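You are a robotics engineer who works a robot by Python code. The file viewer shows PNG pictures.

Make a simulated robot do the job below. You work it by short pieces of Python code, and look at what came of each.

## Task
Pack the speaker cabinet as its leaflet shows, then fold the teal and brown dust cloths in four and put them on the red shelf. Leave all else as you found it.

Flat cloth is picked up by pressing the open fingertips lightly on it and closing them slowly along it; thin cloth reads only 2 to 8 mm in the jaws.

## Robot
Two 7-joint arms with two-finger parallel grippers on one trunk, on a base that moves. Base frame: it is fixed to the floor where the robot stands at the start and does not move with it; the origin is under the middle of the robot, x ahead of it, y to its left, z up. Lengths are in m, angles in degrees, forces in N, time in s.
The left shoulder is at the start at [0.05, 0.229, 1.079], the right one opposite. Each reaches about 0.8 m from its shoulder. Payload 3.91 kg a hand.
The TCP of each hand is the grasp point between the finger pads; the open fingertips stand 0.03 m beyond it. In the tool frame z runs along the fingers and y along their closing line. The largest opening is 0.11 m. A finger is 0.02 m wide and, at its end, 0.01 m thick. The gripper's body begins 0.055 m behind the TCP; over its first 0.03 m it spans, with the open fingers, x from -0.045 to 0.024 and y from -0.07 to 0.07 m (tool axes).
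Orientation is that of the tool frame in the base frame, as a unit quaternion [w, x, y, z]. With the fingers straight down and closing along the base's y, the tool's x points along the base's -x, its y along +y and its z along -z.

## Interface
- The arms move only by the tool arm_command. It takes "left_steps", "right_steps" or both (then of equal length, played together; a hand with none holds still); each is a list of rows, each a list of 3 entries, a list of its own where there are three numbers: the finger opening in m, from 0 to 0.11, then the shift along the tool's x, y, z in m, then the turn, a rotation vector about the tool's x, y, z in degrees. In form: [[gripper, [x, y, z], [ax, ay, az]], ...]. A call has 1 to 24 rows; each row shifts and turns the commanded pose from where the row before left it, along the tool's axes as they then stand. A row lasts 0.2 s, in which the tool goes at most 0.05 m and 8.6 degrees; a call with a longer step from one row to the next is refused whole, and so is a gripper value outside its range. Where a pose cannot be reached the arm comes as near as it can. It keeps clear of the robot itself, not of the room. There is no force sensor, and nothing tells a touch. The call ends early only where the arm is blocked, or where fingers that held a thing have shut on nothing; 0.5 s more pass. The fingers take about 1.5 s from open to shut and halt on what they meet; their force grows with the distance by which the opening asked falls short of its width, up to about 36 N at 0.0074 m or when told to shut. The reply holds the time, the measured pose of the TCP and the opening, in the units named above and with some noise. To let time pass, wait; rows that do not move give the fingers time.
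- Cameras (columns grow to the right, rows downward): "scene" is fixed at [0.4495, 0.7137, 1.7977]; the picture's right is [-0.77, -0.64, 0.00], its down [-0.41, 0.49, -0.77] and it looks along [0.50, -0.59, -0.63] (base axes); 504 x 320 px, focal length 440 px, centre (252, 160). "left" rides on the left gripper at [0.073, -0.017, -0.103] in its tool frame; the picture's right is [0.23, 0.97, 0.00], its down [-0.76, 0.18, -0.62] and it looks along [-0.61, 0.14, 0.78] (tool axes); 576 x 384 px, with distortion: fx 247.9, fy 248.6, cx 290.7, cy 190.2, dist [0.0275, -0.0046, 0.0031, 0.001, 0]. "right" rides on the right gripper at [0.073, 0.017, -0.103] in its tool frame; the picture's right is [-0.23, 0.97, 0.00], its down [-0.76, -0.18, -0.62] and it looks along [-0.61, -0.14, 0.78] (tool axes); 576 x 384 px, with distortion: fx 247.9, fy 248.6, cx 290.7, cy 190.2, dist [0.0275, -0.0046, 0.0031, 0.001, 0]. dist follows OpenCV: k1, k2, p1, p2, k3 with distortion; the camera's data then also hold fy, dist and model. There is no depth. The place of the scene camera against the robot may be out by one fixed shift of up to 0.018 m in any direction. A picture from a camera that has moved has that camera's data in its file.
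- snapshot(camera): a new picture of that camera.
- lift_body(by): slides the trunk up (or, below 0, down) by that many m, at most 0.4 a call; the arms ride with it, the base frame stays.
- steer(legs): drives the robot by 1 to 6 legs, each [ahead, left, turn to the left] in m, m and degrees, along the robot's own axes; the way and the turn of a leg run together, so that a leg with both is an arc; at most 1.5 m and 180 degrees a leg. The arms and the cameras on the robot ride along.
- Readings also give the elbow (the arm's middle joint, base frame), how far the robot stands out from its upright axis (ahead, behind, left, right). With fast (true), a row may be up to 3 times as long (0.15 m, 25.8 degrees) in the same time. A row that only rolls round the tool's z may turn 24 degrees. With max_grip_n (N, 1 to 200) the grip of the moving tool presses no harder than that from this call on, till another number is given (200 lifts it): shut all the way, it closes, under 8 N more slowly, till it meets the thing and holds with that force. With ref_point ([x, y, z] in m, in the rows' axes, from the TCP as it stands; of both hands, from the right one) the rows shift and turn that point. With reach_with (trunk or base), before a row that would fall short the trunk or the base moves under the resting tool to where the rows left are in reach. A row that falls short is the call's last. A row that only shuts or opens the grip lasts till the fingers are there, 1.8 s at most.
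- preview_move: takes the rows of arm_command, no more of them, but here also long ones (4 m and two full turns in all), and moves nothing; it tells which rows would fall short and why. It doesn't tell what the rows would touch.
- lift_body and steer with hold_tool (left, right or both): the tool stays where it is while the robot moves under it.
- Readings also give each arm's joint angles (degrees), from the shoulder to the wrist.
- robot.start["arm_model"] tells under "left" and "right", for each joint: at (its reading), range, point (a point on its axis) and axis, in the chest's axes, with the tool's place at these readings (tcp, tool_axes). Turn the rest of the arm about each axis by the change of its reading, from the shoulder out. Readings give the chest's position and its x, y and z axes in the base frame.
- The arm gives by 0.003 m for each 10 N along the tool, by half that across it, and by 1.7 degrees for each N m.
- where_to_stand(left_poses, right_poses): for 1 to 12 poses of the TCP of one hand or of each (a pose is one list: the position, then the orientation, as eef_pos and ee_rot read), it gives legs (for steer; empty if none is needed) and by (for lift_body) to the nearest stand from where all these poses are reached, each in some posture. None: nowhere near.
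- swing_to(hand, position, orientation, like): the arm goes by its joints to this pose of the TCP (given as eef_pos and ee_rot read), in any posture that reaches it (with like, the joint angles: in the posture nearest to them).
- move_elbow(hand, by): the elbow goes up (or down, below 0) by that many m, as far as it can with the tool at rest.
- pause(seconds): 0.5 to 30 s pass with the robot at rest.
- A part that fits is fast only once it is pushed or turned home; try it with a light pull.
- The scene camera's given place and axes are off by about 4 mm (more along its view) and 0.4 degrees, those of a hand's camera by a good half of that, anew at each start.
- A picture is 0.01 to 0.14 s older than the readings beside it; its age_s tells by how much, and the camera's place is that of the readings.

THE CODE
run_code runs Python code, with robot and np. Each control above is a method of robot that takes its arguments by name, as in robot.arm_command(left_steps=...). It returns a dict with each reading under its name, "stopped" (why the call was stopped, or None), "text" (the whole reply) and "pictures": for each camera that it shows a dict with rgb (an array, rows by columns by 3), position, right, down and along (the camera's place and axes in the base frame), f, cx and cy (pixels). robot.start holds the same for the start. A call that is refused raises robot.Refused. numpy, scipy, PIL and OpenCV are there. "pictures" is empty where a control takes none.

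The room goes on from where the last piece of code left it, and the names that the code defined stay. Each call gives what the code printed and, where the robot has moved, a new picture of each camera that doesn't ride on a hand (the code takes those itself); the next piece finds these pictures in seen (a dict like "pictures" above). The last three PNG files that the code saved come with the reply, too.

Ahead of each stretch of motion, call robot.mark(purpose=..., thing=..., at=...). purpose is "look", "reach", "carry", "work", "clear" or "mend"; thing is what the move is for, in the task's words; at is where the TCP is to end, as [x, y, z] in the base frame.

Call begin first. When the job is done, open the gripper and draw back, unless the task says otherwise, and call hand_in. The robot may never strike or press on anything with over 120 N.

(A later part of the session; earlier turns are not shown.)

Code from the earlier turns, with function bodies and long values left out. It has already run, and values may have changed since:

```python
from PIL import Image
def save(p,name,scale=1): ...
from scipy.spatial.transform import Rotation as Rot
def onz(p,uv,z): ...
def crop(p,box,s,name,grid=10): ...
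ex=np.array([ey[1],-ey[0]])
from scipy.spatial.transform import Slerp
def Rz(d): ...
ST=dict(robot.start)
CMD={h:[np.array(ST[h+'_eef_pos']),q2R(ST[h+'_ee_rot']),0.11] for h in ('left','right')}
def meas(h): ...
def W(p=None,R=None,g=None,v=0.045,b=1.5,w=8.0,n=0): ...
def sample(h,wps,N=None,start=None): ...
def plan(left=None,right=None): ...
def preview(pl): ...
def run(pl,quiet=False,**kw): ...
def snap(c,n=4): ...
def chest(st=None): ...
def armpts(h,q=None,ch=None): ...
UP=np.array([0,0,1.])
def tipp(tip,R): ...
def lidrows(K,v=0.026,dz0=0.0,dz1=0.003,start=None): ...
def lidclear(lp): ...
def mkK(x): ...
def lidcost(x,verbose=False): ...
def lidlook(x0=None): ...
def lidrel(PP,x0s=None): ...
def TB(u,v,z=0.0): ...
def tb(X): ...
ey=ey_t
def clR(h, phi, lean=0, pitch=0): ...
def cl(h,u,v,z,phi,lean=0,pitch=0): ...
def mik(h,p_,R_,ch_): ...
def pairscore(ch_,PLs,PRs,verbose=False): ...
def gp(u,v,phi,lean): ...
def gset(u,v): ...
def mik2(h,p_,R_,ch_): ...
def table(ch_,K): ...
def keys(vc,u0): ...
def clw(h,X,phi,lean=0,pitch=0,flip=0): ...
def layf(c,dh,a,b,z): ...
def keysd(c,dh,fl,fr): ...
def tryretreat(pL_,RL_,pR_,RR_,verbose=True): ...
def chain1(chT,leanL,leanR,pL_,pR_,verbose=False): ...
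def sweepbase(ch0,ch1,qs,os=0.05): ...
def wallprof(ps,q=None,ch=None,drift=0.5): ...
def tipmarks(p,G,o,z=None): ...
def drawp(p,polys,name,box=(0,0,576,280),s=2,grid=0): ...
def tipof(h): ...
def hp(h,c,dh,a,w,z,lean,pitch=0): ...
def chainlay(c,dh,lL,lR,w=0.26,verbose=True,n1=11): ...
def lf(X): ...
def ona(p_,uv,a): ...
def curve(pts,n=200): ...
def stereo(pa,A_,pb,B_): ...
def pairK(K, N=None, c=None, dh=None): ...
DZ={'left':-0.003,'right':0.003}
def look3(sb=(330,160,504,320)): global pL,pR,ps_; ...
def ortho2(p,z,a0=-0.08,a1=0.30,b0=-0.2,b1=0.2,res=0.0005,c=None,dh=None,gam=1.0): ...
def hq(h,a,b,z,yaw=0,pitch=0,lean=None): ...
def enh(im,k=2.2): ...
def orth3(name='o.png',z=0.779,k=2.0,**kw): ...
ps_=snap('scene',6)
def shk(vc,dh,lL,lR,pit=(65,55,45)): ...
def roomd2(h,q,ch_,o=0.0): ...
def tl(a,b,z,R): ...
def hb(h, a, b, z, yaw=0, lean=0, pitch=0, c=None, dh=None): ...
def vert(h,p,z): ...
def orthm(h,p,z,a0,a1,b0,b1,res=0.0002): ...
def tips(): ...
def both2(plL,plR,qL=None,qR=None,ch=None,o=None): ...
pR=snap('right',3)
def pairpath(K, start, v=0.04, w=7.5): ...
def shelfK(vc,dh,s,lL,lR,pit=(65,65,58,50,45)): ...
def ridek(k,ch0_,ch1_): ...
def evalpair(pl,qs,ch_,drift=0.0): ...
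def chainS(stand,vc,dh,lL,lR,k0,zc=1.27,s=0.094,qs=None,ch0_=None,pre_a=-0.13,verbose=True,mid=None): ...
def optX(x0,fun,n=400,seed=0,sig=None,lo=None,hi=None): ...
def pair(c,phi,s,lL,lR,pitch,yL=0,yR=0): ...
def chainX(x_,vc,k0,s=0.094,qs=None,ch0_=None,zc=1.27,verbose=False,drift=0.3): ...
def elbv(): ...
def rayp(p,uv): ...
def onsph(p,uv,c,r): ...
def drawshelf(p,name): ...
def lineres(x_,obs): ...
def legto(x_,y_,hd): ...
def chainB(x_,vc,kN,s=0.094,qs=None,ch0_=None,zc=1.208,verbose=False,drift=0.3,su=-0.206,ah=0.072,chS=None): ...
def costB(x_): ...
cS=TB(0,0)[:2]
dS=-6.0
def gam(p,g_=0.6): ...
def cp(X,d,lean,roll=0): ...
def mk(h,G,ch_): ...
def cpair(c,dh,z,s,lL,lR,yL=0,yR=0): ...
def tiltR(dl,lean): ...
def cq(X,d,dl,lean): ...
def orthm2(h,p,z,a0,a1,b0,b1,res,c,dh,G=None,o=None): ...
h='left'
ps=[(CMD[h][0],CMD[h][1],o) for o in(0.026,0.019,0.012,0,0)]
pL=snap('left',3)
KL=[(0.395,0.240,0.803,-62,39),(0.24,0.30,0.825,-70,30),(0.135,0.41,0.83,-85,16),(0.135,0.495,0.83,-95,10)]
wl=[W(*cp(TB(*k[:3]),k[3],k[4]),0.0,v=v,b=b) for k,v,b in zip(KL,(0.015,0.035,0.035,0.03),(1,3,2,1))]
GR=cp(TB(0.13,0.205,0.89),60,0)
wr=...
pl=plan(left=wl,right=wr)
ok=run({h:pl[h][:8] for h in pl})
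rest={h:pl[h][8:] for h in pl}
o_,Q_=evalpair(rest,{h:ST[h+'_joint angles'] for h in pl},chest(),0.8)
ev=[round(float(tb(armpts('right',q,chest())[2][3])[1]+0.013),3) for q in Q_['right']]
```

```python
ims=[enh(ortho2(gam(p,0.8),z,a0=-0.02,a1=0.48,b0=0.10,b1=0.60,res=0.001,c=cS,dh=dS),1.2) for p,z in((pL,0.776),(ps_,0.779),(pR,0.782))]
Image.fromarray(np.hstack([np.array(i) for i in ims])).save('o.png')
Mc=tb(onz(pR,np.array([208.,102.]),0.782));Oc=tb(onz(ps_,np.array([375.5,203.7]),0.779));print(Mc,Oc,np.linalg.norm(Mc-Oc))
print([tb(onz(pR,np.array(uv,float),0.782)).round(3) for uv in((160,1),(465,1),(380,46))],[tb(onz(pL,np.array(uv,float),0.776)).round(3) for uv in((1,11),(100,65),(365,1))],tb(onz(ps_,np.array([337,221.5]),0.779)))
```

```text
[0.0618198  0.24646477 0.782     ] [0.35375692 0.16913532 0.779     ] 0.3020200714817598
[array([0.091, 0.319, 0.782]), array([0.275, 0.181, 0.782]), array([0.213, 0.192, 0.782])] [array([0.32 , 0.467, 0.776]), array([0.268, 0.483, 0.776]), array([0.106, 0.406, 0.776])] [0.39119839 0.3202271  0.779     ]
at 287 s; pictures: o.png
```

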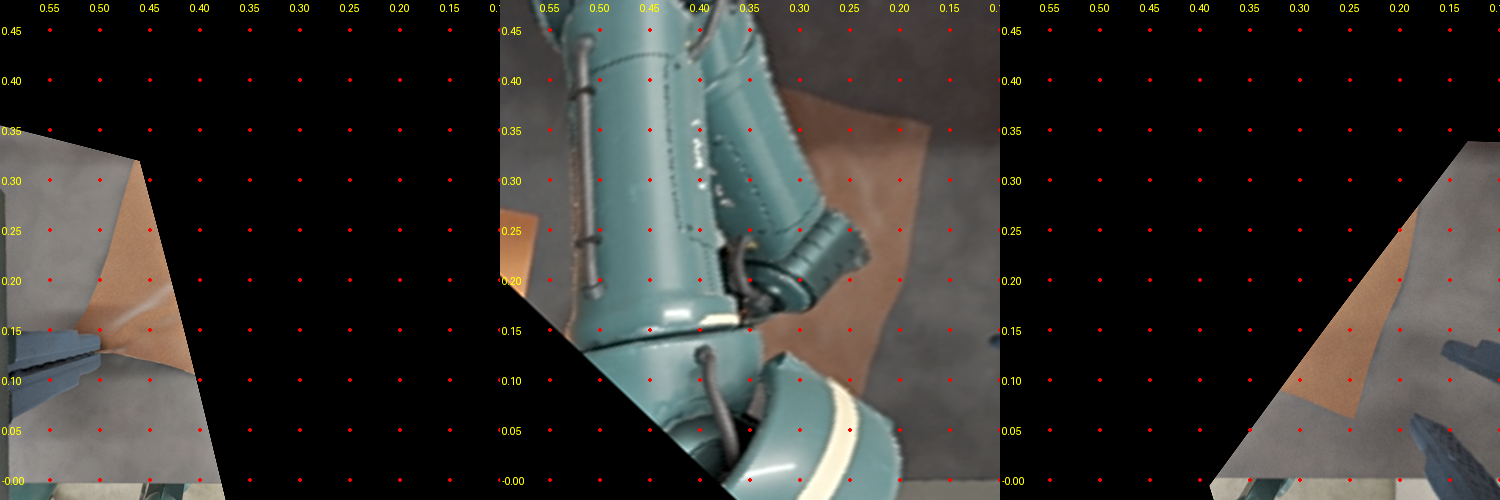

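```python
cB=TB(0.245,0.343)[:2];dhB=-21.0
def mp(h,a,b,z,lean=None,pitch=0,c=None,dh=None,yaw=0):
    # closing along lay-a, both cameras inward
    c=cB if c is None else c;dh=dhB if dh is None else dh;lean={'left':8,'right':8}[h] if lean is None else lean
    return clw(h,layf(c,dh,a,b,z+DZ[h]),dh+90+yaw,lean,pitch,180)
print([(Rz(-dhB)@mp(h,0,0,0)[1]).round(2).tolist() for h in('left','right')])
G1=cp(TB(0.143,0.512,0.792),-100,10)
psL=sample('left',[W(*G1,0.0,v=0.025)])+[G1+(0.03,),(G1[0]+np.r_[0.002*ey,0.008],G1[1],0.05)]
psL+=sample('left',[W(G1[0]+np.r_[0.012*ex+0.0*ey,0.04],G1[1],0.05,v=0.03,b=1),W(*mp('left',0,0.124,0.815),0.05,v=0.04)],start=psL[-1])
psR=sample('right',[W(*mp('right',0,-0.124,0.815),0.05)],len(psL))
pl={'left':psL,'right':psR};o_,Q_=evalpair(pl,{h:ST[h+'_joint angles'] for h in pl},chest(),0.8);print(len(psL),o_,[Q_[h][-1].round() for h in Q_],[round(float(tb(armpts('right',q,chest())[2][3])[1]+0.013),3) for q in Q_['right']]);t=preview(pl);print(t[:200])
if t.startswith('every row'):
    robot.mark(purpose='reach',thing='brown dust cloth',at=psL[-1][0].tolist())
    run(pl);print(elbv())
    look3((300,160,480,310));save(gam(pL,0.7),'l.png',2);save(gam(pR,0.7),'r.png',2)
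    def orthB(name='o.png',a0=-0.2,a1=0.2,b0=-0.2,b1=0.2,res=0.0008,c=None,dh=None):
        ims=[enh(ortho2(gam(p,0.8),z,a0=a0,a1=a1,b0=b0,b1=b1,res=res,c=cB if c is None else c,dh=dhB if dh is None else dh),1.5) for p,z in((pL,0.776),(ps_,0.779),(pR,0.782))]
        Image.fromarray(np.hstack([np.array(i) for i in ims])).save(name)
    orthB()
```

```text
[[[-0.0, -1.0, -0.0], [-0.99, 0.0, -0.14], [0.14, 0.0, -0.99]], [[0.0, 1.0, 0.0], [0.99, 0.0, 0.14], [0.14, 0.0, -0.99]]]
9 {'left': {'e': np.float64(0.0), 'm': 17, 'j': 3, 'at': 1, 'room': 0.047, 'rat': 2, 'self': 0.14}, 'right': {'e': np.float64(0.0), 'm': 21, 'j': 3, 'at': 0, 'room': 0.053, 'rat': 0, 'self': 0.122}, 'apart': 0.087, 'aat': 8} [array([  90.,   37., -124.,   93.,  -89.,   48.,  -16.]), array([  83.,   10., -116.,   55.,  -71.,   61.,  -68.])] [0.133, 0.136, 0.14, 0.144, 0.148, 0.154, 0.16, 0.168, 0.177]
every row is in reach
  left p [ 7.355e-01 -4.000e-04  8.416e-01] err mm [ 0.2  1.2 -0.1] deg [ 0.1 -0.   0.1] open 0.05 q [85.8, 39.1, -117.8, 92.9, -93.0, 52.2, -16.1] elb [0.753, 0.283, 1.182]
  right p [ 0.643  -0.2399  0.8478] err mm [-0.5  1.   0.1] deg [-0.2 -0.1  0.2] open 0.0504 q [84.3, 8.8, -118.6, 55.1, -68.8, 59.6, -68.8] elb [0.3641, -0.265, 1.1691]
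  t 289.9 base [0.2602, 0.1641, -40.3] chest [0.2587, 0.1626, 1.21] out [0.62, 0.3, 0.48, 0.33]
0.179
at 290 s; pictures: scene, l.png, r.png, o.png
```

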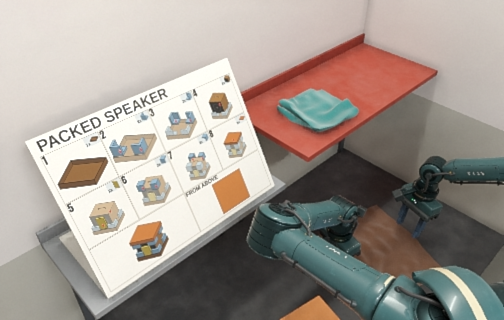

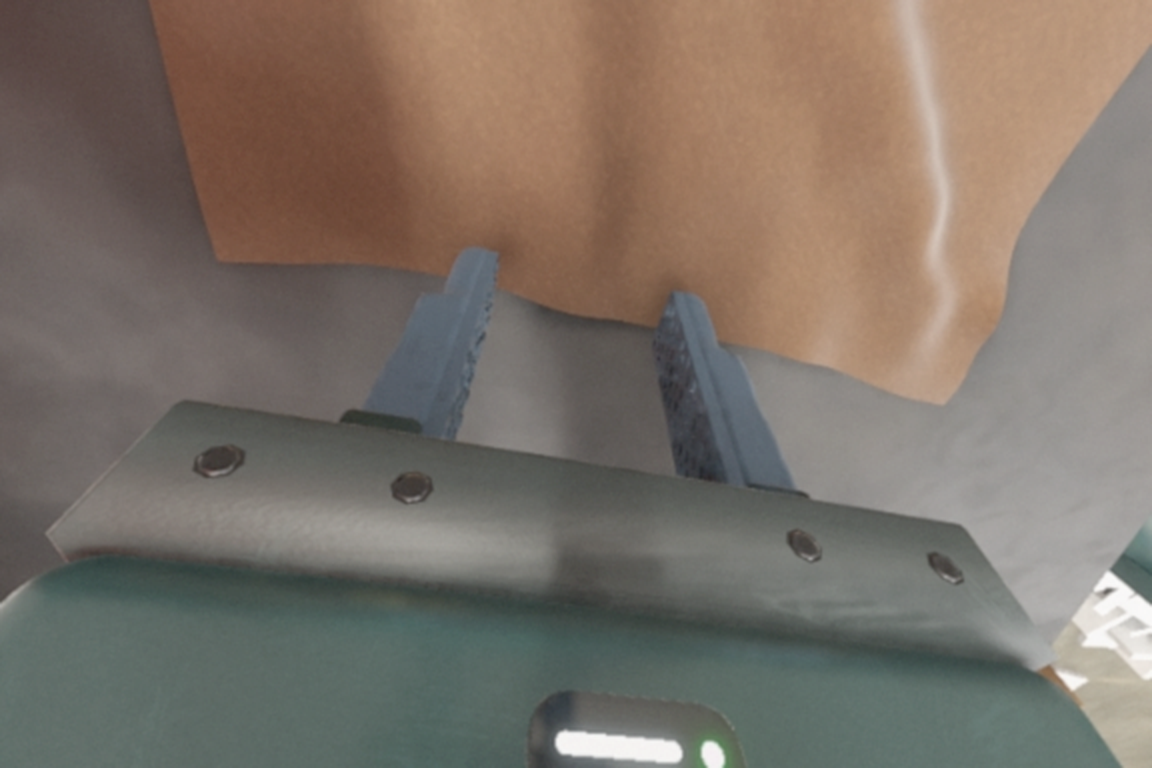

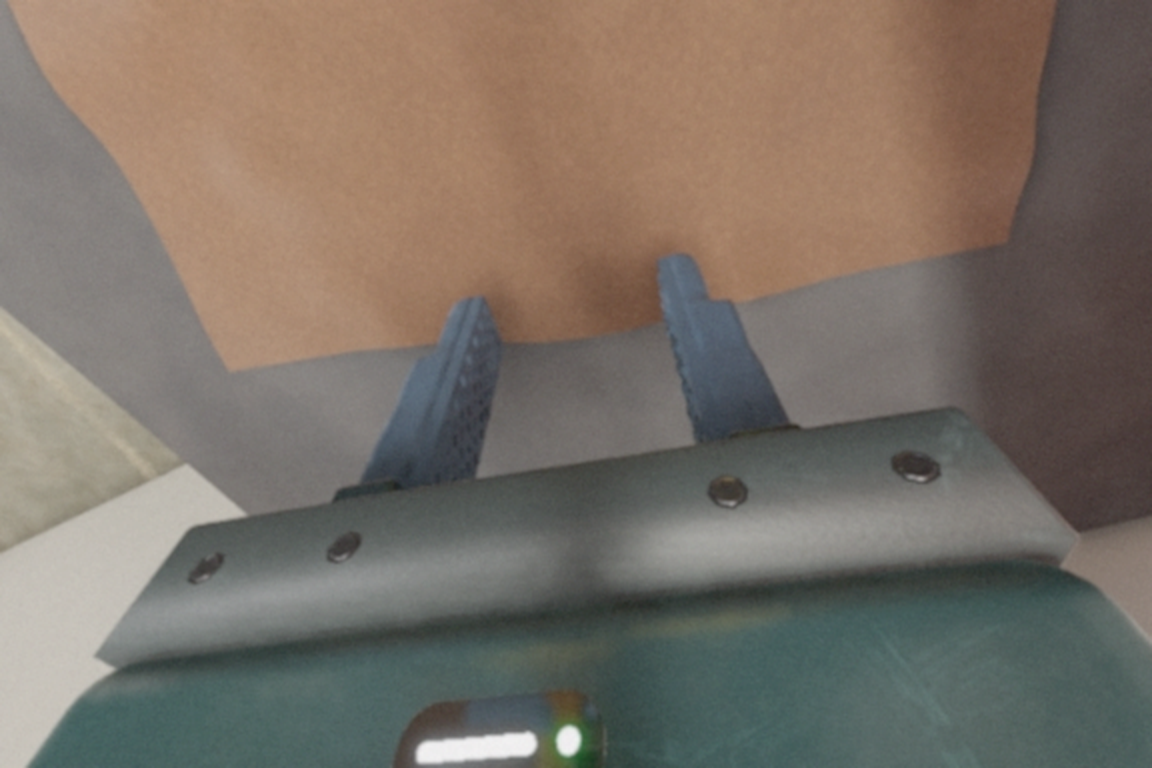

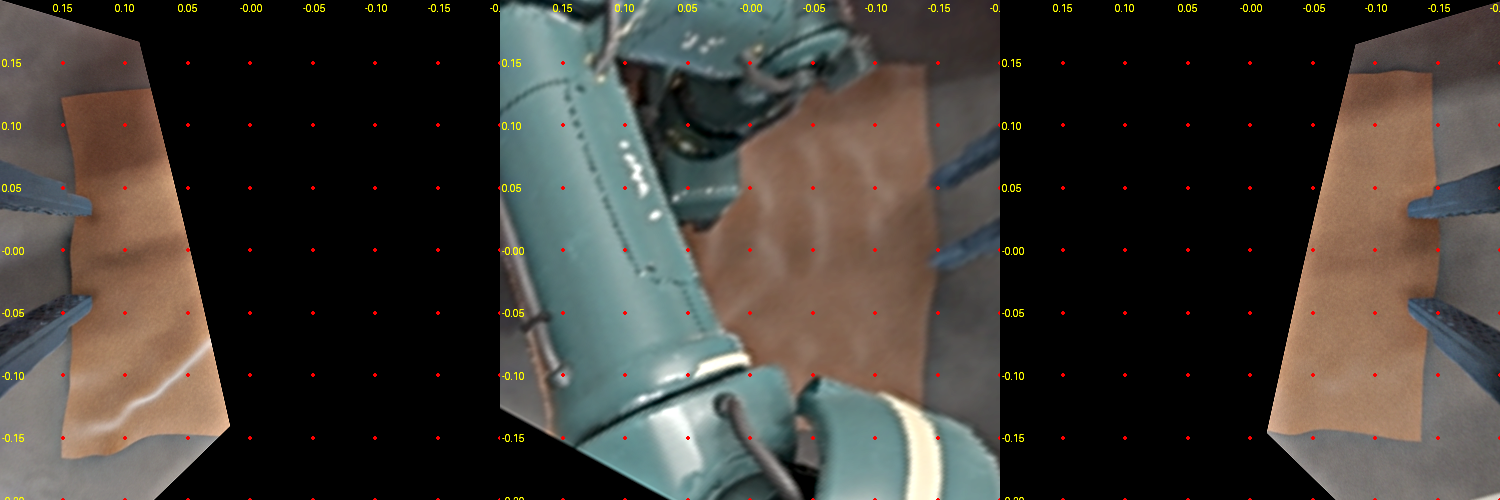

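```python
def lfB(X,c=None,dh=None): c=cB if c is None else c;dh=dhB if dh is None else dh;return np.r_[(Rz(-dh)@np.r_[np.asarray(X)[:2]-c,0])[:2],X[2]]
cl=[lfB(onz(pL,np.array(uv),0.776)) for uv in((108.5,130.3),(472.3,201.7))];cr=[lfB(onz(pR,np.array(uv),0.782)) for uv in((504.3,120.3),(114.7,185.7))];print(np.round(cl,4),np.round(cr,4))
aL=(cl[0][0]+cl[1][0])/2;aR=(cr[0][0]+cr[1][0])/2;print(aL,aR)
pl={'left':[mp('left',aL*f,0.125,z,yaw=2*f)+(0.05,) for f,z in((0.7,0.800),(1,0.788),(1,0.782),(1,0.7788))],'right':[mp('right',aR*f,-0.124-0.007*f,z,yaw=2*f)+(0.05,) for f,z in((0.7,0.800),(1,0.788),(1,0.782),(1,0.7783))]}
robot.mark(purpose='reach',thing='brown dust cloth',at=pl['left'][-1][0].tolist())
run(pl)
def tipsB(c=None,dh=None):
    for h in('left','right'):
        p,R=meas(h);o=ST[h+'_opening'];print(h,o,[lfB(m.mean(0),c,dh).round(4).tolist() for m in tipmarks(None,(p,R),o)],[round(float(m[:,2].min()),4) for m in tipmarks(None,(p,R),o)])
tipsB();look3((300,160,480,310));save(gam(pL,0.7),'l.png',2);save(gam(pR,0.7),'r.png',2);orthB()
```

```text
[[ 0.122   0.1516  0.776 ]
 [-0.1663  0.1504  0.776 ]] [[ 0.1426 -0.1451  0.782 ]
 [-0.1525 -0.1366  0.782 ]]
-0.022144652742237113 -0.004944675860384329
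  left p [0.715  0.0078 0.8083] err mm [0.1 0.5 2.8] deg [ 0.1  0.1 -0.1] open 0.05 q [83.5, 37.7, -121.2, 94.2, -97.5, 47.7, -9.2] elb [0.7509, 0.2769, 1.1688]
  right p [ 0.6354 -0.2447  0.8115] err mm [-1.1  1.   0.5] deg [-0.1 -0.1  0.1] open 0.0504 q [79.9, 8.1, -118.8, 51.0, -69.5, 57.8, -73.3] elb [0.3639, -0.2601, 1.144]
  t 291.0 base [0.2602, 0.1642, -40.3] chest [0.258, 0.1633, 1.2079] out [0.62, 0.3, 0.48, 0.33]
left 0.05 [[-0.0513, 0.1265, 0.7784], [0.0066, 0.1285, 0.7782]] [0.7773, 0.7771]
right 0.0504 [[0.023, -0.1314, 0.7816], [-0.0353, -0.1335, 0.7814]] [0.7805, 0.7803]
at 291 s; pictures: scene, l.png, r.png, o.png
```

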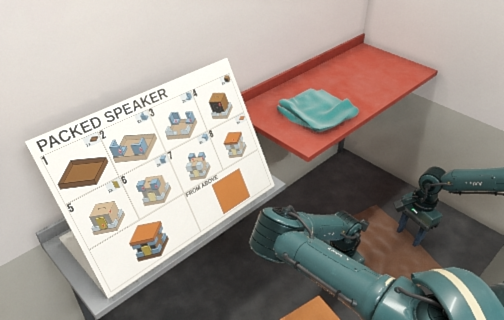

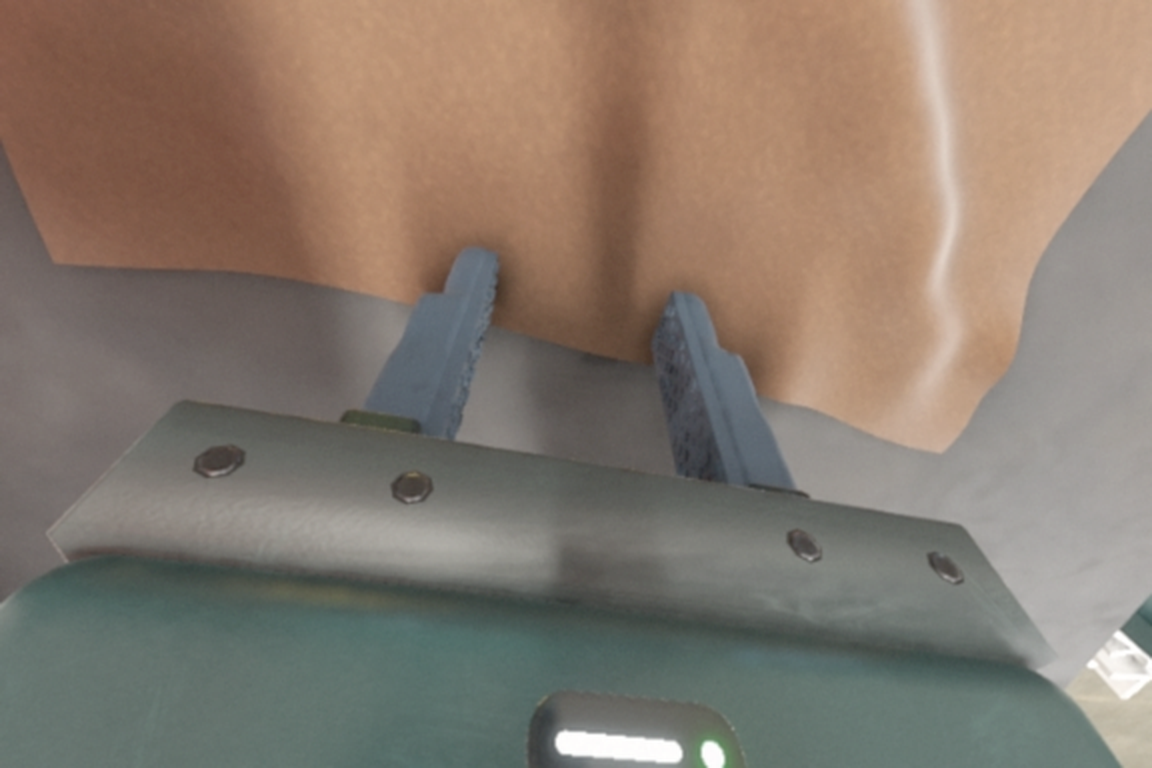

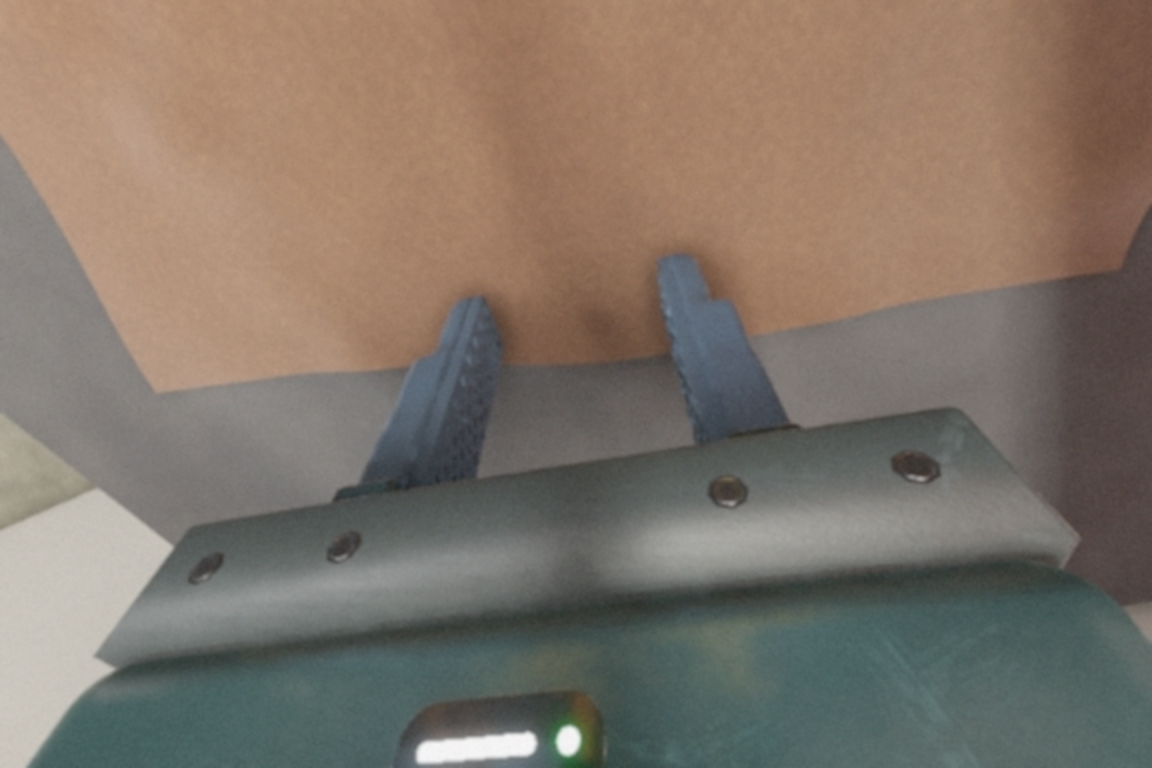

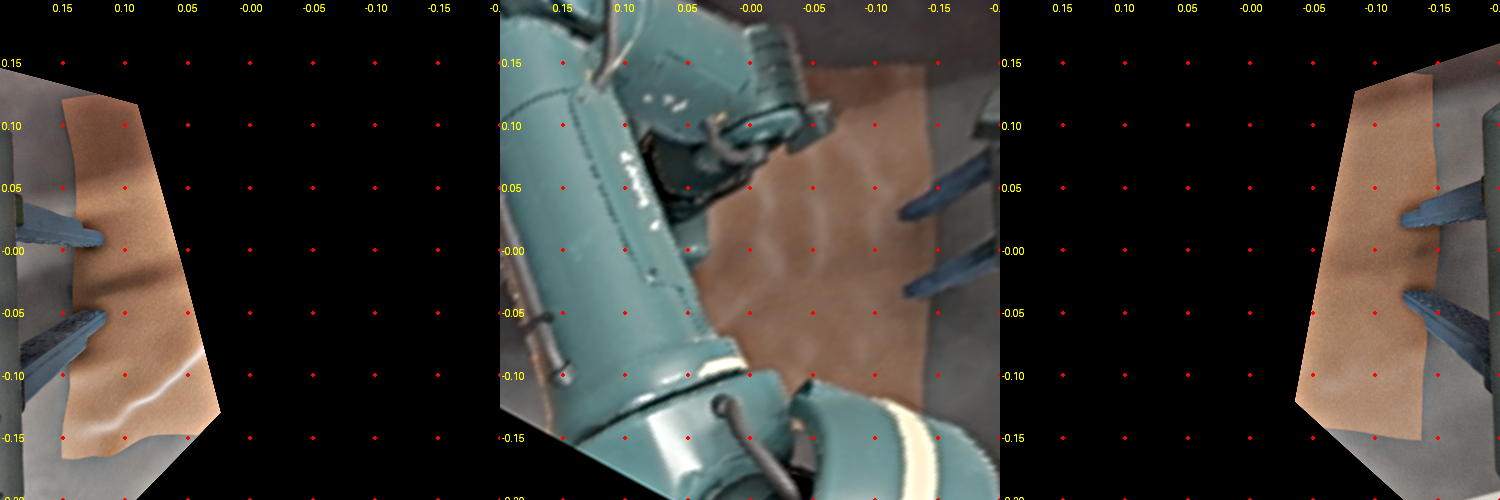

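```python
pl={h:[(CMD[h][0]+UP*dz,CMD[h][1],o) for o in(0.050,0.040,0.030,0.020,0.012,0,0)] for h,dz in(('left',0.001),('right',-0.0012))}
robot.mark(purpose='work',thing='brown dust cloth',at=pl['left'][-1][0].tolist())
run(pl);tipsB()
look3((300,160,480,310));save(gam(pL,0.7),'l.png',2);save(gam(pR,0.7),'r.png',2);orthB()
```

```text
left p [0.7154 0.0073 0.8082] err mm [ 0.5 -0.   1.7] deg [-0.2 -0.1 -0. ] open 0.0024 q [83.5, 37.9, -121.2, 94.4, -98.0, 47.4, -8.8] elb [0.752, 0.2778, 1.168]
  right p [ 0.6356 -0.2451  0.8115] err mm [-0.9  0.6  1.7] deg [-0.1  0.  -0. ] open 0.0024 q [79.8, 8.0, -118.7, 50.7, -69.5, 57.9, -73.4] elb [0.3639, -0.2601, 1.144]
  t 294.8 base [0.2602, 0.1641, -40.3] chest [0.2582, 0.1633, 1.2078] out [0.62, 0.3, 0.48, 0.33]
left 0.0024 [[-0.0268, 0.1268, 0.7782], [-0.0164, 0.1272, 0.7782]] [0.777, 0.7771]
right 0.0024 [[-0.0007, -0.1326, 0.7815], [-0.0111, -0.133, 0.7815]] [0.7804, 0.7804]
at 295 s; pictures: scene, l.png, r.png, o.png
```

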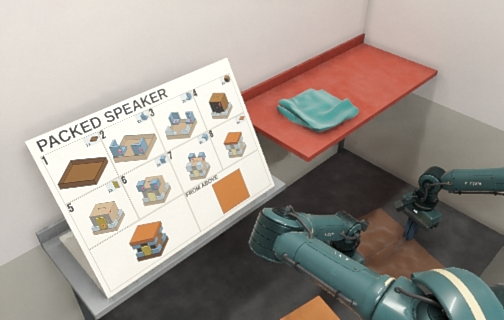

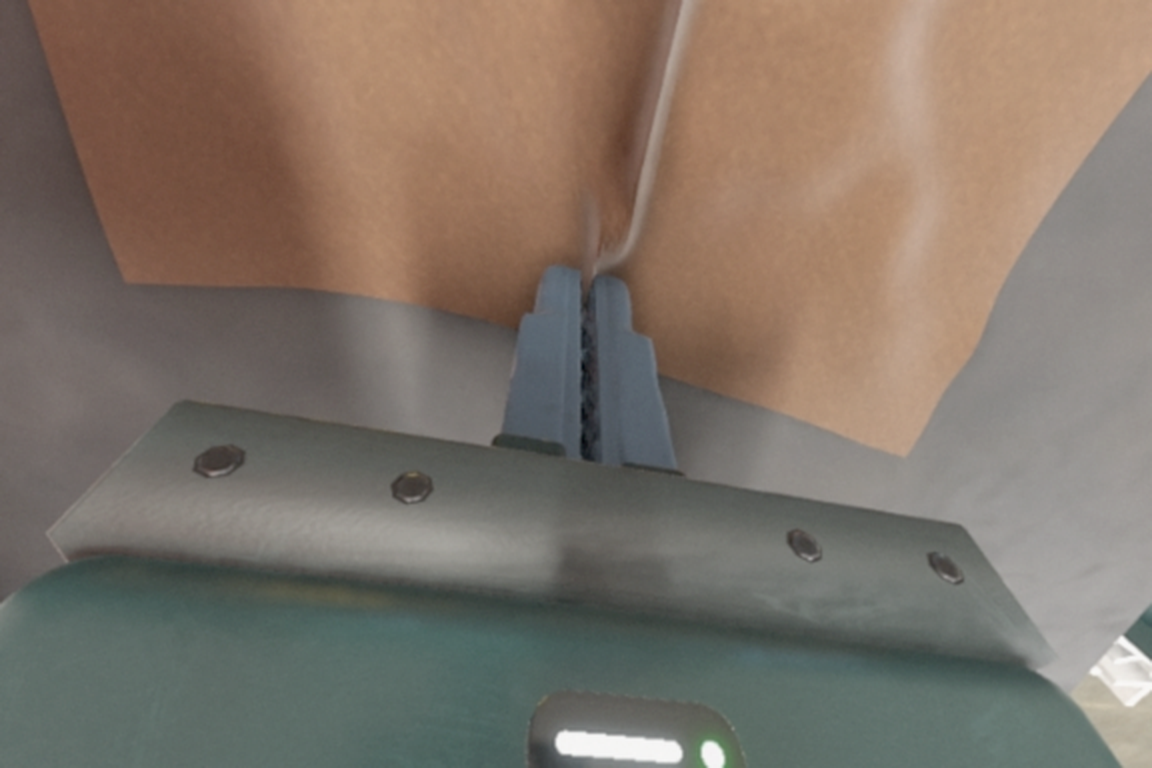

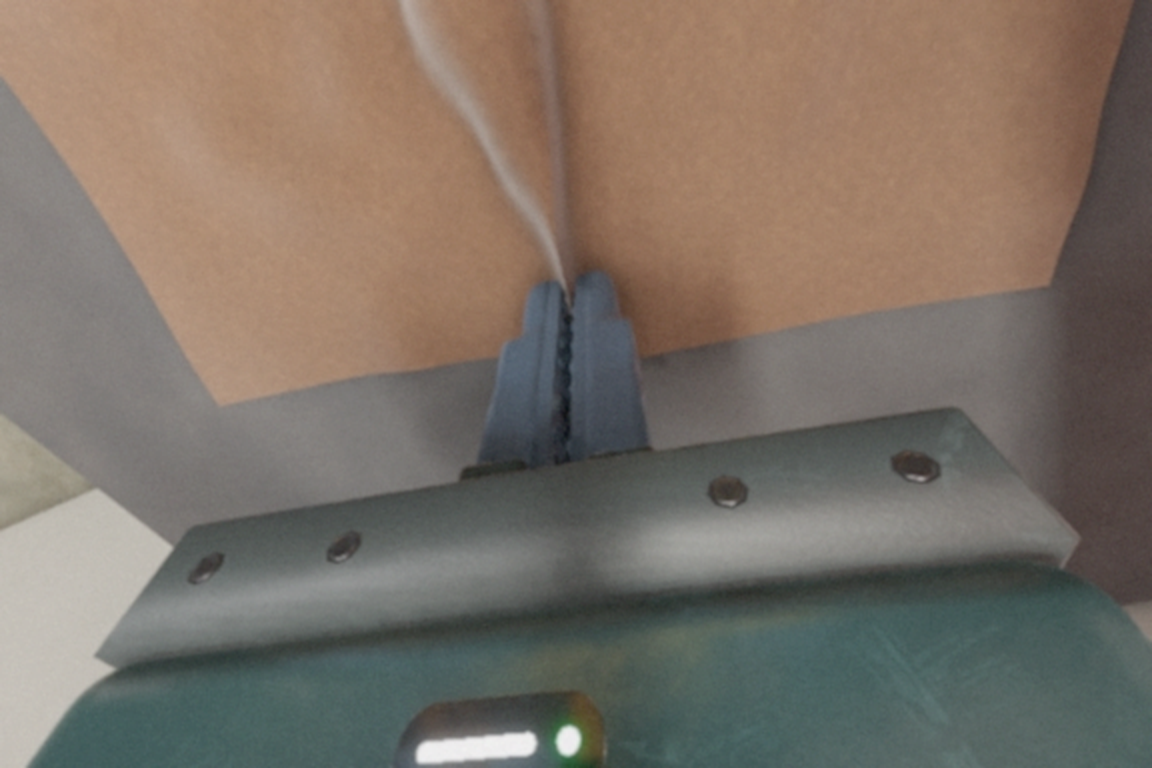

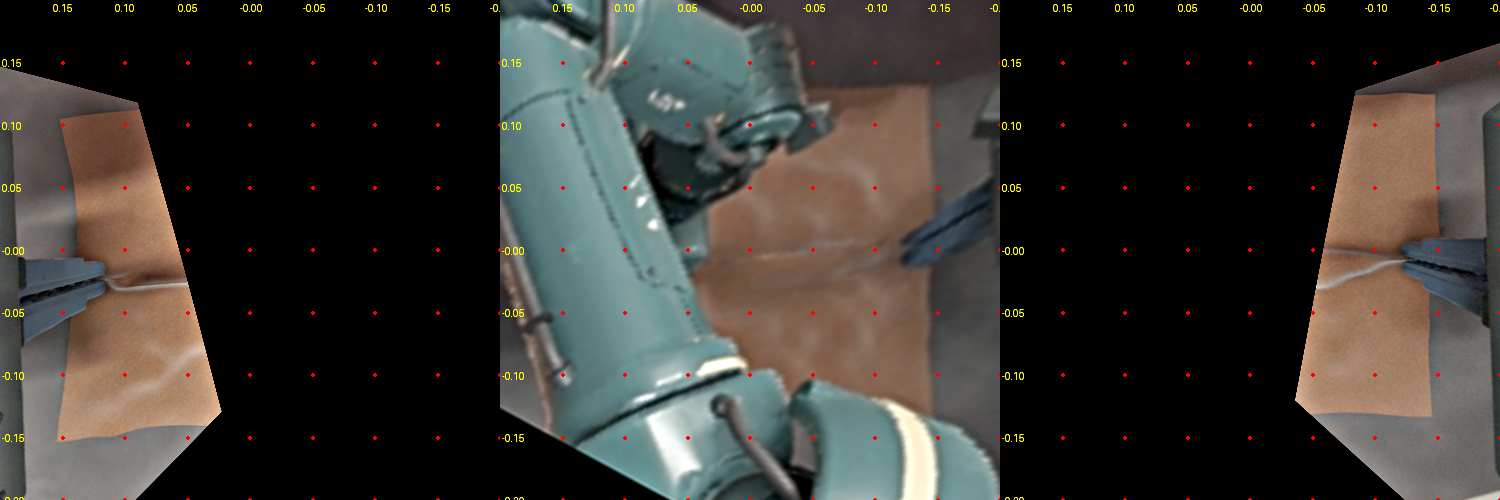

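```python
ch_=chest();rows_=[]
for dh in(-25,-33,-40,-47):
  for u in(0.17,0.20,0.23):
    for v in(0.30,0.34,0.38):
        c=TB(u,v)[:2]   # centre of the strip
        s2=pairscore(ch_,[hb('left',0.055,0,0.78,0,l,0,c,dh) for l in(0,4)],[hb('right',-0.052,0,0.782,0,l,0,c,dh) for l in(26,30)])
        hang=[max(mik(h,*mp(h,0.13,sg*0.131,0.905,l,p,c,dh),ch_)[0] for l in(8,) for p in(25,40)) for h,sg in(('left',1),('right',-1))]
        end=[max(mik(h,*mp(h,-0.05,sg*0.131,0.792,l,40,c,dh),ch_)[0] for l in(0,10)) for h,sg in(('left',1),('right',-1))]
        um=tb(layf(c,dh,-0.08,-0.15,0))[0]
        rows_.append((round(min(s2[0],*hang,*end)),dh,u,v,s2[3:6] if len(s2)>3 else None,np.round(hang),np.round(end),round(um,3)))
for r_ in sorted(rows_,key=lambda r_:-r_[0])[:14]: print(r_)
```

```text
(12, -25, 0.17, 0.3, (23, 19, np.float64(0.04)), array([25., 30.]), array([12., 12.]), np.float64(0.046))
(11, -25, 0.2, 0.3, (21, 21, np.float64(0.04)), array([25., 34.]), array([11., 12.]), np.float64(0.076))
(10, -25, 0.23, 0.3, (21, 21, np.float64(0.04)), array([26., 37.]), array([10., 13.]), np.float64(0.106))
(5, -25, 0.2, 0.34, (32, 21, np.float64(0.04)), array([21., 36.]), array([5., 5.]), np.float64(0.075))
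(4, -25, 0.17, 0.34, (32, 18, np.float64(0.04)), array([26., 28.]), array([8., 4.]), np.float64(0.045))
(4, -25, 0.23, 0.34, (30, 24, np.float64(0.04)), array([24., 37.]), array([4., 6.]), np.float64(0.105))
(1, -33, 0.23, 0.3, (20, 21, np.float64(0.04)), array([21., 37.]), array([3., 1.]), np.float64(0.091))
(-2, -33, 0.17, 0.38, (30, 20, np.float64(0.04)), array([25., 27.]), array([-2.,  0.]), np.float64(0.031))
(-7, -40, 0.17, 0.34, (29, 21, np.float64(0.04)), array([24., 20.]), array([-7.,  3.]), np.float64(0.02))
(-8, -25, 0.23, 0.38, (30, 24, np.float64(0.04)), array([21., 35.]), array([-8.,  1.]), np.float64(0.105))
(-8, -33, 0.2, 0.38, (30, 23, np.float64(0.04)), array([21., 34.]), array([-8.,  0.]), np.float64(0.061))
(-9, -25, 0.17, 0.38, (30, 18, np.float64(0.04)), array([25., 32.]), array([ 6., -9.]), np.float64(0.045))
(-9, -25, 0.2, 0.38, (30, 21, np.float64(0.04)), array([22., 40.]), array([-2., -9.]), np.float64(0.075))
(-9, -33, 0.17, 0.3, (21, 19, np.float64(0.04)), array([25., 26.]), array([ 5., -9.]), np.float64(0.031))
at 295 s; pictures: none, as the robot has not moved
```

```python
def pair(c,phi,s,lL,lR,pitch,yL=0,yR=0):
    d=Rz(phi)@[1,0,0];c=np.asarray(c,float)
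    RL_=clR('left',phi+yL,lL,pitch)@Rz(PF['left']);RR_=clR('right',phi+yR,lR,pitch)@Rz(180)
    up=Rot.from_rotvec(d*np.radians(-pitch)).apply(UP)
    return {'left':tipp(c+d*s/2-UP*PF['dz'],RL_),'right':tipp(c-d*s/2+UP*PF['dz']+up*PF['k']*lR/30,RR_)}
PF={'left':180,'dz':0.0017,'k':0.0}
tL_,tR_=tipof('left'),tipof('right');dd=tL_-tR_;ph=np.degrees(np.arctan2(dd[1],dd[0]));k0=np.r_[(tL_+tR_)/2,ph,np.linalg.norm(dd[:2]),8,8,0,dhB+92-ph,dhB+92-ph]
P=pair(k0[:3],*k0[3:]);print(k0.round(3),[(P[h][0]-CMD[h][0]).round(4) for h in P],[np.degrees(Rot.from_matrix(P[h][1]@CMD[h][1].T).magnitude()).round(2) for h in P])
def fold1(u,v,dh,pe,ph_=20,l=8,s=0.263,verbose=True):
    c=TB(u,v)[:2];f=lambda a,z,pt:np.r_[layf(c,dh,a,0,z),dh+90,s,l,l,pt,0,0]
    kh=f(0.125,0.915,ph_);k1=k0+(kh-k0)*np.array([.08,.08,.3,.05,1,0,0,.1,1,1]);k2=k0+(kh-k0)*np.array([.55,.55,.9,.6,1,1,1,.6,1,1])
    A1,_=pairpath([k1,k2,kh],k0,v=0.03)
    A2,ks=pairpath([f(0.112,0.893,ph_),f(0.07,0.872,ph_),f(-0.01,0.822,pe),f(-0.05,0.792,pe)],kh,v=0.024)
    pl={h:A1[h]+A2[h] for h in A1};o_,Q_=evalpair(pl,{h:ST[h+'_joint angles'] for h in pl},chest(),0.5)
    if verbose: print(u,v,dh,pe,len(A1['left']),len(A2['left']),{h:(o_[h]['m'],o_[h]['j'],o_[h]['at'],o_[h]['room'],float(o_[h]['e'])) for h in pl},[Q_[h][-1].round().astype(int).tolist() for h in Q_])
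    return A1,A2,ks,c
for u,v,dh in((0.21,0.34,-25),(0.22,0.33,-30),(0.23,0.34,-25),(0.22,0.33,-35)):
    for pe in(18,26): fold1(u,v,dh,pe)
```

```text
[ 0.676 -0.119  0.778 72.844  0.257  8.     8.     0.    -1.844 -1.844] [array([ 0.,  0., -0.]), array([-0.    ,  0.    ,  0.0001])] [np.float64(0.0), np.float64(0.0)]
0.21 0.34 -25 18 7 10 {'left': (22, 3, 16, 0.015, 0.0), 'right': (18, 3, 15, 0.026, 0.0)} [[82, 39, -125, 116, -139, 56, 23], [89, 29, -128, 99, -117, 37, -20]]
0.21 0.34 -25 26 7 10 {'left': (11, 5, 16, 0.015, 0.0), 'right': (18, 3, 13, 0.018, 0.0)} [[79, 38, -126, 119, -153, 63, 31], [85, 33, -127, 104, -137, 38, -7]]
0.22 0.33 -30 18 8 10 {'left': (22, 3, 17, 0.006, 0.0), 'right': (18, 3, 16, 0.028, 0.0)} [[83, 40, -124, 112, -135, 51, 13], [89, 29, -128, 99, -119, 38, -13]]
0.22 0.33 -30 26 8 10 {'left': (13, 5, 17, 0.006, 0.0), 'right': (18, 3, 13, 0.021, 0.0)} [[80, 40, -124, 115, -150, 56, 22], [85, 32, -127, 104, -139, 40, 0]]
0.23 0.34 -25 18 7 10 {'left': (22, 3, 16, 0.006, 0.0), 'right': (18, 3, 16, 0.036, 0.0)} [[83, 41, -125, 114, -137, 54, 19], [89, 26, -129, 94, -112, 35, -23]]
0.23 0.34 -25 26 7 10 {'left': (12, 5, 16, 0.006, 0.0), 'right': (18, 3, 13, 0.026, 0.0)} [[80, 40, -125, 117, -151, 60, 28], [86, 30, -127, 100, -134, 36, -9]]
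0.22 0.33 -35 18 8 10 {'left': (23, 3, 17, 0.003, 0.0), 'right': (18, 3, 15, 0.029, 0.0)} [[83, 41, -124, 110, -133, 48, 4], [88, 28, -128, 102, -124, 41, -3]]
0.22 0.33 -35 26 8 10 {'left': (14, 5, 17, 0.003, 0.0), 'right': (17, 3, 13, 0.024, 0.0)} [[80, 43, -123, 114, -149, 52, 14], [85, 31, -127, 106, -142, 45, 9]]
at 295 s; pictures: none, as the robot has not moved
```

```python
def fold1(u,v,dh,pe,ph_=38,l=8,s=0.263,verbose=True,ah=0.115):
    c=TB(u,v)[:2];f=lambda a,z,pt:np.r_[layf(c,dh,a,0,z),dh+90,s,l,l,pt,0,0]
    kh=f(ah,0.915,ph_);k1=k0+(kh-k0)*np.array([.08,.08,.3,.05,1,0,0,.15,1,1]);k2=k0+(kh-k0)*np.array([.55,.55,.9,.6,1,1,1,.75,1,1])
    A1,_=pairpath([k1,k2,kh],k0,v=0.03)
    A2,ks=pairpath([f(ah-0.012,0.893,ph_),f(ah-0.052,0.872,ph_-4),f(-0.012,0.822,pe+4),f(-0.05,0.792,pe)],kh,v=0.024)
    pl={h:A1[h]+A2[h] for h in A1};o_,Q_=evalpair(pl,{h:ST[h+'_joint angles'] for h in pl},chest(),0.5)
    if verbose: print(u,v,dh,pe,ph_,l,len(A1['left']),len(A2['left']),{h:(o_[h]['m'],o_[h]['j'],o_[h]['at'],o_[h]['room'],o_[h]['rat'],float(o_[h]['e'])) for h in pl},[Q_[h][-1].round().astype(int).tolist() for h in Q_],[Q_[h][:,5].min().round() for h in Q_])
    return A1,A2,ks,c
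for u,v,dh in((0.22,0.35,-25),(0.23,0.355,-25),(0.22,0.36,-21)):
    for ph_,l in((32,8),(40,8),(36,0)): fold1(u,v,dh,20,ph_,l)
```

```text
0.22 0.35 -25 20 32 8 7 9 {'left': (20, 3, 15, 0.044, 15, 0.0), 'right': (18, 3, 15, 0.032, 15, 0.0)} [[82, 42, -126, 117, -143, 56, 24], [88, 27, -128, 99, -121, 37, -15]] [np.float64(49.0), np.float64(32.0)]
0.22 0.35 -25 20 40 8 7 9 {'left': (16, 5, 8, 0.045, 15, 0.0), 'right': (18, 3, 15, 0.031, 15, 0.0)} [[83, 41, -127, 117, -143, 55, 25], [88, 27, -128, 99, -121, 37, -15]] [np.float64(49.0), np.float64(29.0)]
0.22 0.35 -25 20 36 0 7 9 {'left': (19, 3, 15, 0.045, 15, 0.0), 'right': (18, 3, 5, 0.045, 15, 0.0)} [[85, 34, -128, 115, -136, 63, 26], [88, 23, -128, 99, -124, 46, -8]] [np.float64(49.0), np.float64(37.0)]
0.23 0.355 -25 20 32 8 7 9 {'left': (20, 3, 15, 0.045, 15, 0.0), 'right': (18, 3, 15, 0.038, 15, 0.0)} [[83, 43, -126, 116, -142, 54, 22], [88, 25, -128, 97, -120, 36, -15]] [np.float64(49.0), np.float64(32.0)]
0.23 0.355 -25 20 40 8 7 9 {'left': (17, 5, 8, 0.046, 15, 0.0), 'right': (18, 3, 15, 0.037, 15, 0.0)} [[84, 43, -127, 116, -142, 54, 23], [88, 25, -128, 97, -120, 36, -16]] [np.float64(49.0), np.float64(29.0)]
0.23 0.355 -25 20 36 0 7 9 {'left': (19, 3, 15, 0.045, 15, 0.0), 'right': (18, 3, 7, 0.052, 15, 0.0)} [[85, 36, -128, 114, -136, 62, 24], [89, 21, -128, 97, -123, 46, -9]] [np.float64(49.0), np.float64(36.0)]
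0.22 0.36 -21 20 32 8 7 9 {'left': (19, 5, 15, 0.043, 15, 0.0), 'right': (18, 3, 15, 0.035, 15, 0.0)} [[82, 42, -126, 119, -145, 59, 30], [88, 26, -128, 97, -118, 35, -22]] [np.float64(49.0), np.float64(32.0)]
0.22 0.36 -21 20 40 8 7 9 {'left': (15, 5, 8, 0.044, 15, 0.0), 'right': (18, 3, 15, 0.035, 15, 0.0)} [[83, 41, -127, 119, -145, 59, 30], [88, 26, -128, 97, -118, 35, -22]] [np.float64(49.0), np.float64(27.0)]
0.22 0.36 -21 20 36 0 7 9 {'left': (19, 3, 15, 0.044, 15, 0.0), 'right': (18, 3, 15, 0.048, 15, 0.0)} [[84, 34, -128, 117, -137, 66, 31], [89, 22, -128, 98, -123, 44, -13]] [np.float64(49.0), np.float64(34.0)]
at 295 s; pictures: none, as the robot has not moved
```

```python
A1,A2,ksF,cF=fold1(0.225,0.35,-25,22,36,2);dhF=-25.0
t=preview({h:A1[h]+A2[h] for h in A1});print(t[:200])
if t.startswith('every row'):
    robot.mark(purpose='work',thing='brown dust cloth',at=A2['left'][-1][0].tolist())
    run(A1);print(elbv())
    look3((300,140,480,290));save(gam(pL,0.7),'l.png',2);save(gam(pR,0.7),'r.png',2);crop(gam(ps_,0.7),(300,140,480,290),6,'a.png',10)
```

```text
0.225 0.35 -25 22 36 2 7 9 {'left': (19, 3, 15, 0.044, 15, 0.0), 'right': (18, 3, 15, 0.042, 15, 0.0)} [[84, 36, -128, 116, -141, 62, 27], [88, 24, -128, 99, -128, 44, -7]] [np.float64(49.0), np.float64(34.0)]
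every row is in reach
  left p [ 0.8143 -0.0327  0.9382] err mm [-0.2  0.5  0.6] deg [ 0.3 -0.1  0. ] open 0.0024 q [99.1, 38.3, -124.1, 103.0, -131.0, 57.8, 9.0] elb [0.7529, 0.2798, 1.2378]
  right p [ 0.7016 -0.2727  0.9413] err mm [-0.9  0.8  0.3] deg [ 0.3  0.1 -0. ] open 0.0024 q [98.0, 14.6, -124.9, 77.8, -110.6, 36.2, -23.5] elb [0.3399, -0.2871, 1.2399]
  t 296.8 base [0.2601, 0.1641, -40.3] chest [0.2585, 0.1628, 1.2089] out [0.65, 0.3, 0.48, 0.36]
0.154
at 298 s; pictures: scene, l.png, r.png, a.png
```

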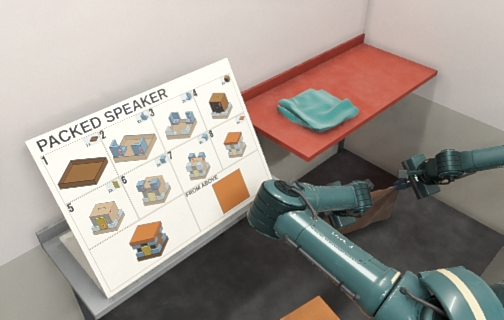

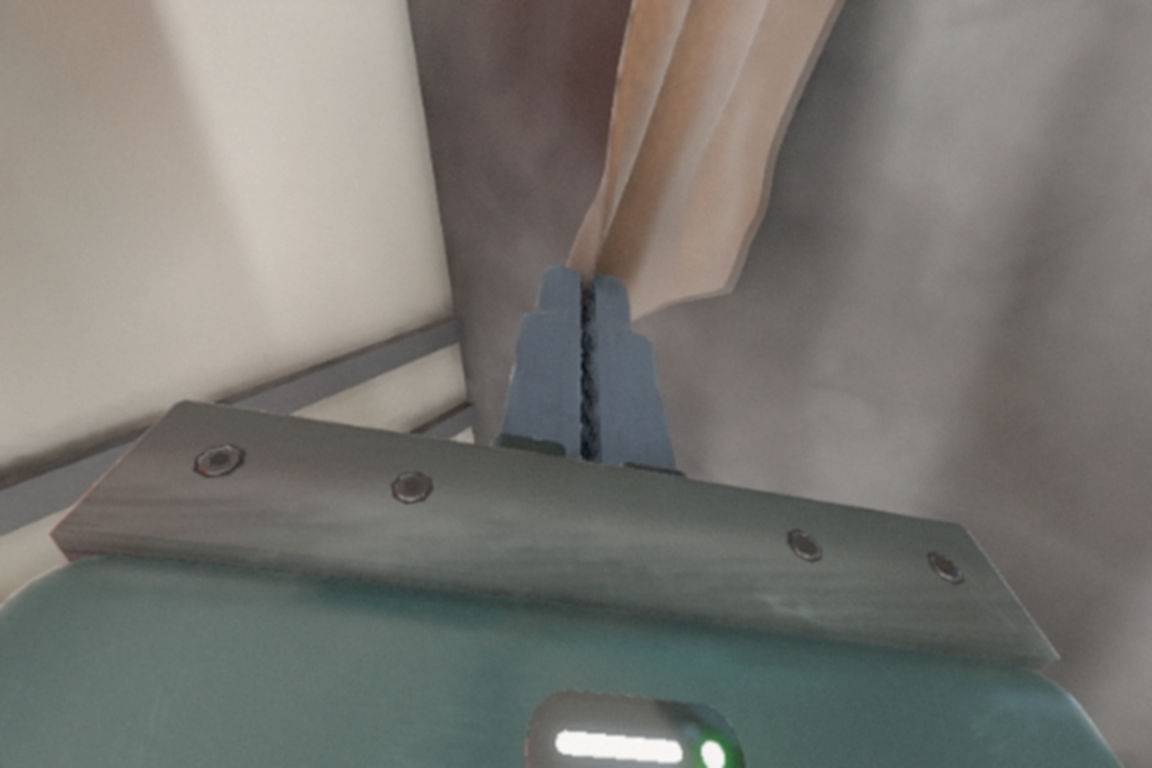

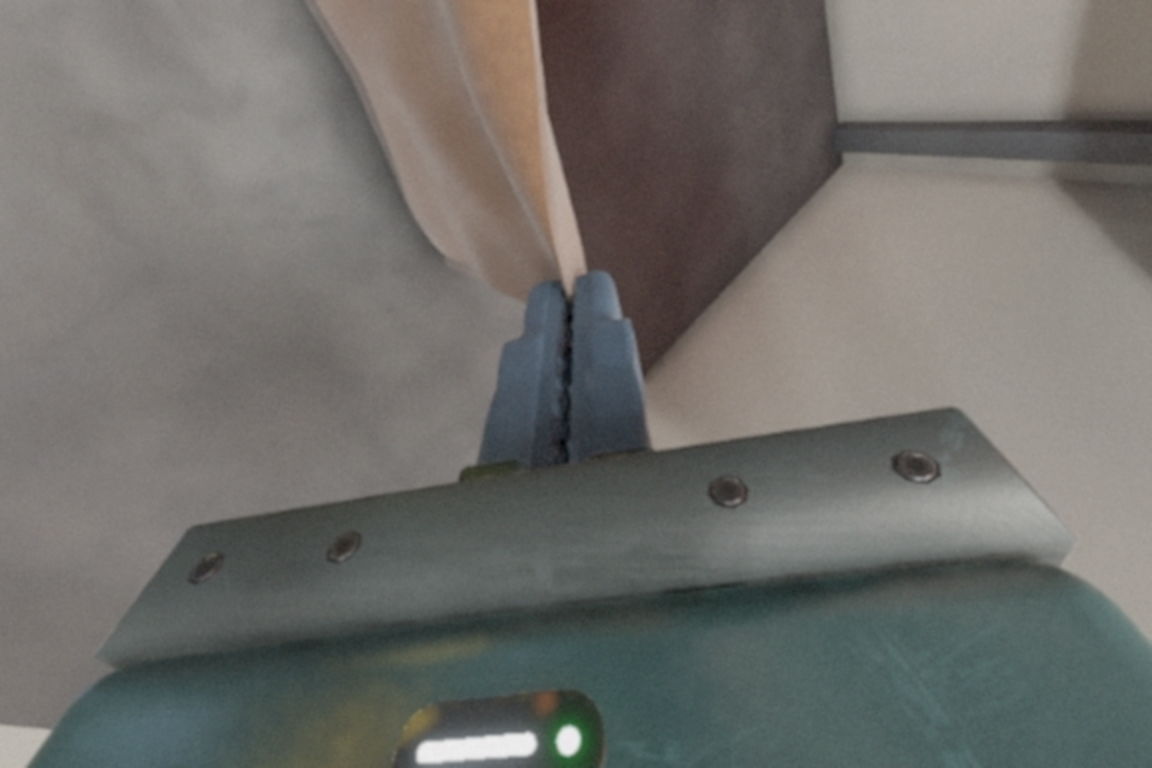

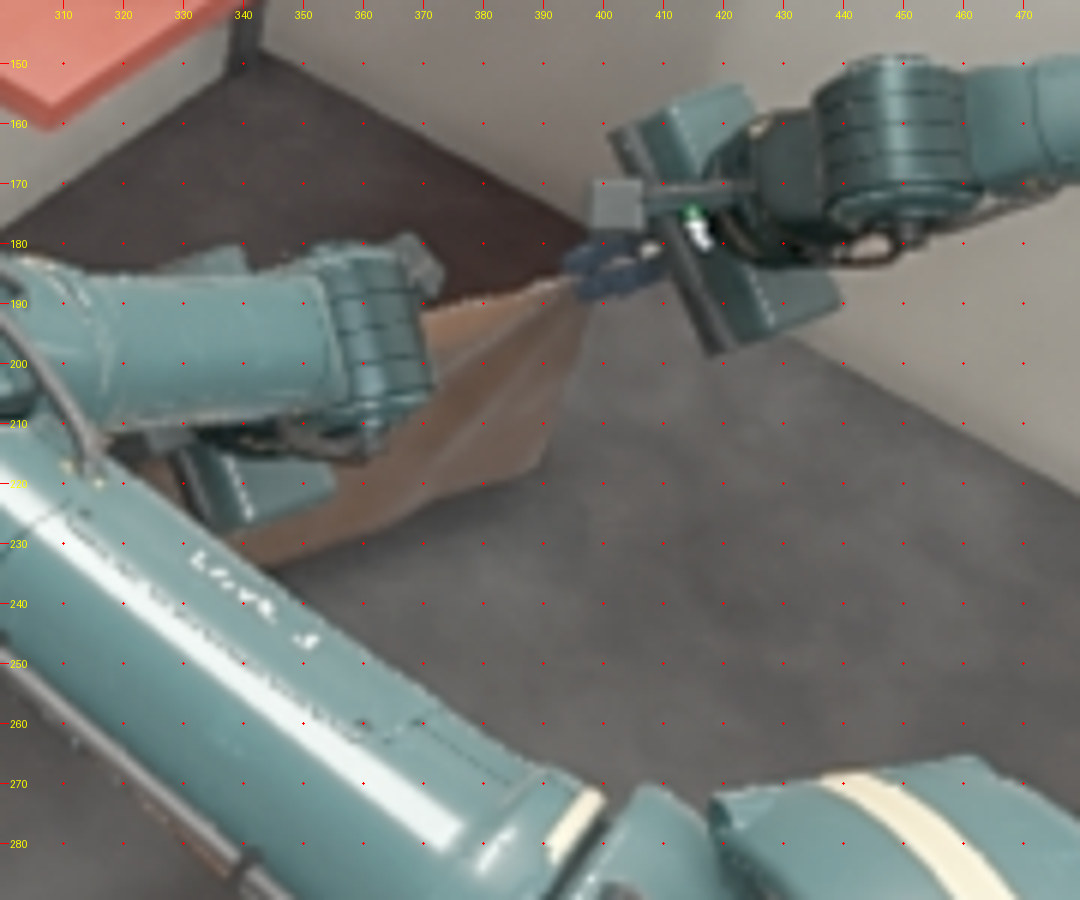

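```python
ok=run({h:A2[h][:5] for h in A2});print(elbv())
look3((300,140,480,290));save(gam(pL,0.7),'l.png',2);save(gam(pR,0.7),'r.png',2);crop(gam(ps_,0.7),(300,140,480,290),6,'a.png',10)
```

```text
left p [0.7357 0.0041 0.8726] err mm [0.2 0.5 0.2] deg [-0.  -0.2  0.1] open 0.0024 q [91.9, 38.1, -126.4, 112.5, -137.4, 61.3, 20.3] elb [0.7541, 0.2781, 1.2048]
  right p [ 0.6225 -0.236   0.8762] err mm [-1.   0.6  0.4] deg [0.2 0.1 0.2] open 0.0024 q [92.3, 21.8, -124.6, 92.6, -122.9, 41.9, -13.3] elb [0.3102, -0.3111, 1.2089]
  t 300.2 base [0.2602, 0.1641, -40.3] chest [0.2587, 0.1627, 1.2087] out [0.56, 0.3, 0.48, 0.4]
0.128
at 300 s; pictures: scene, l.png, r.png, a.png
```

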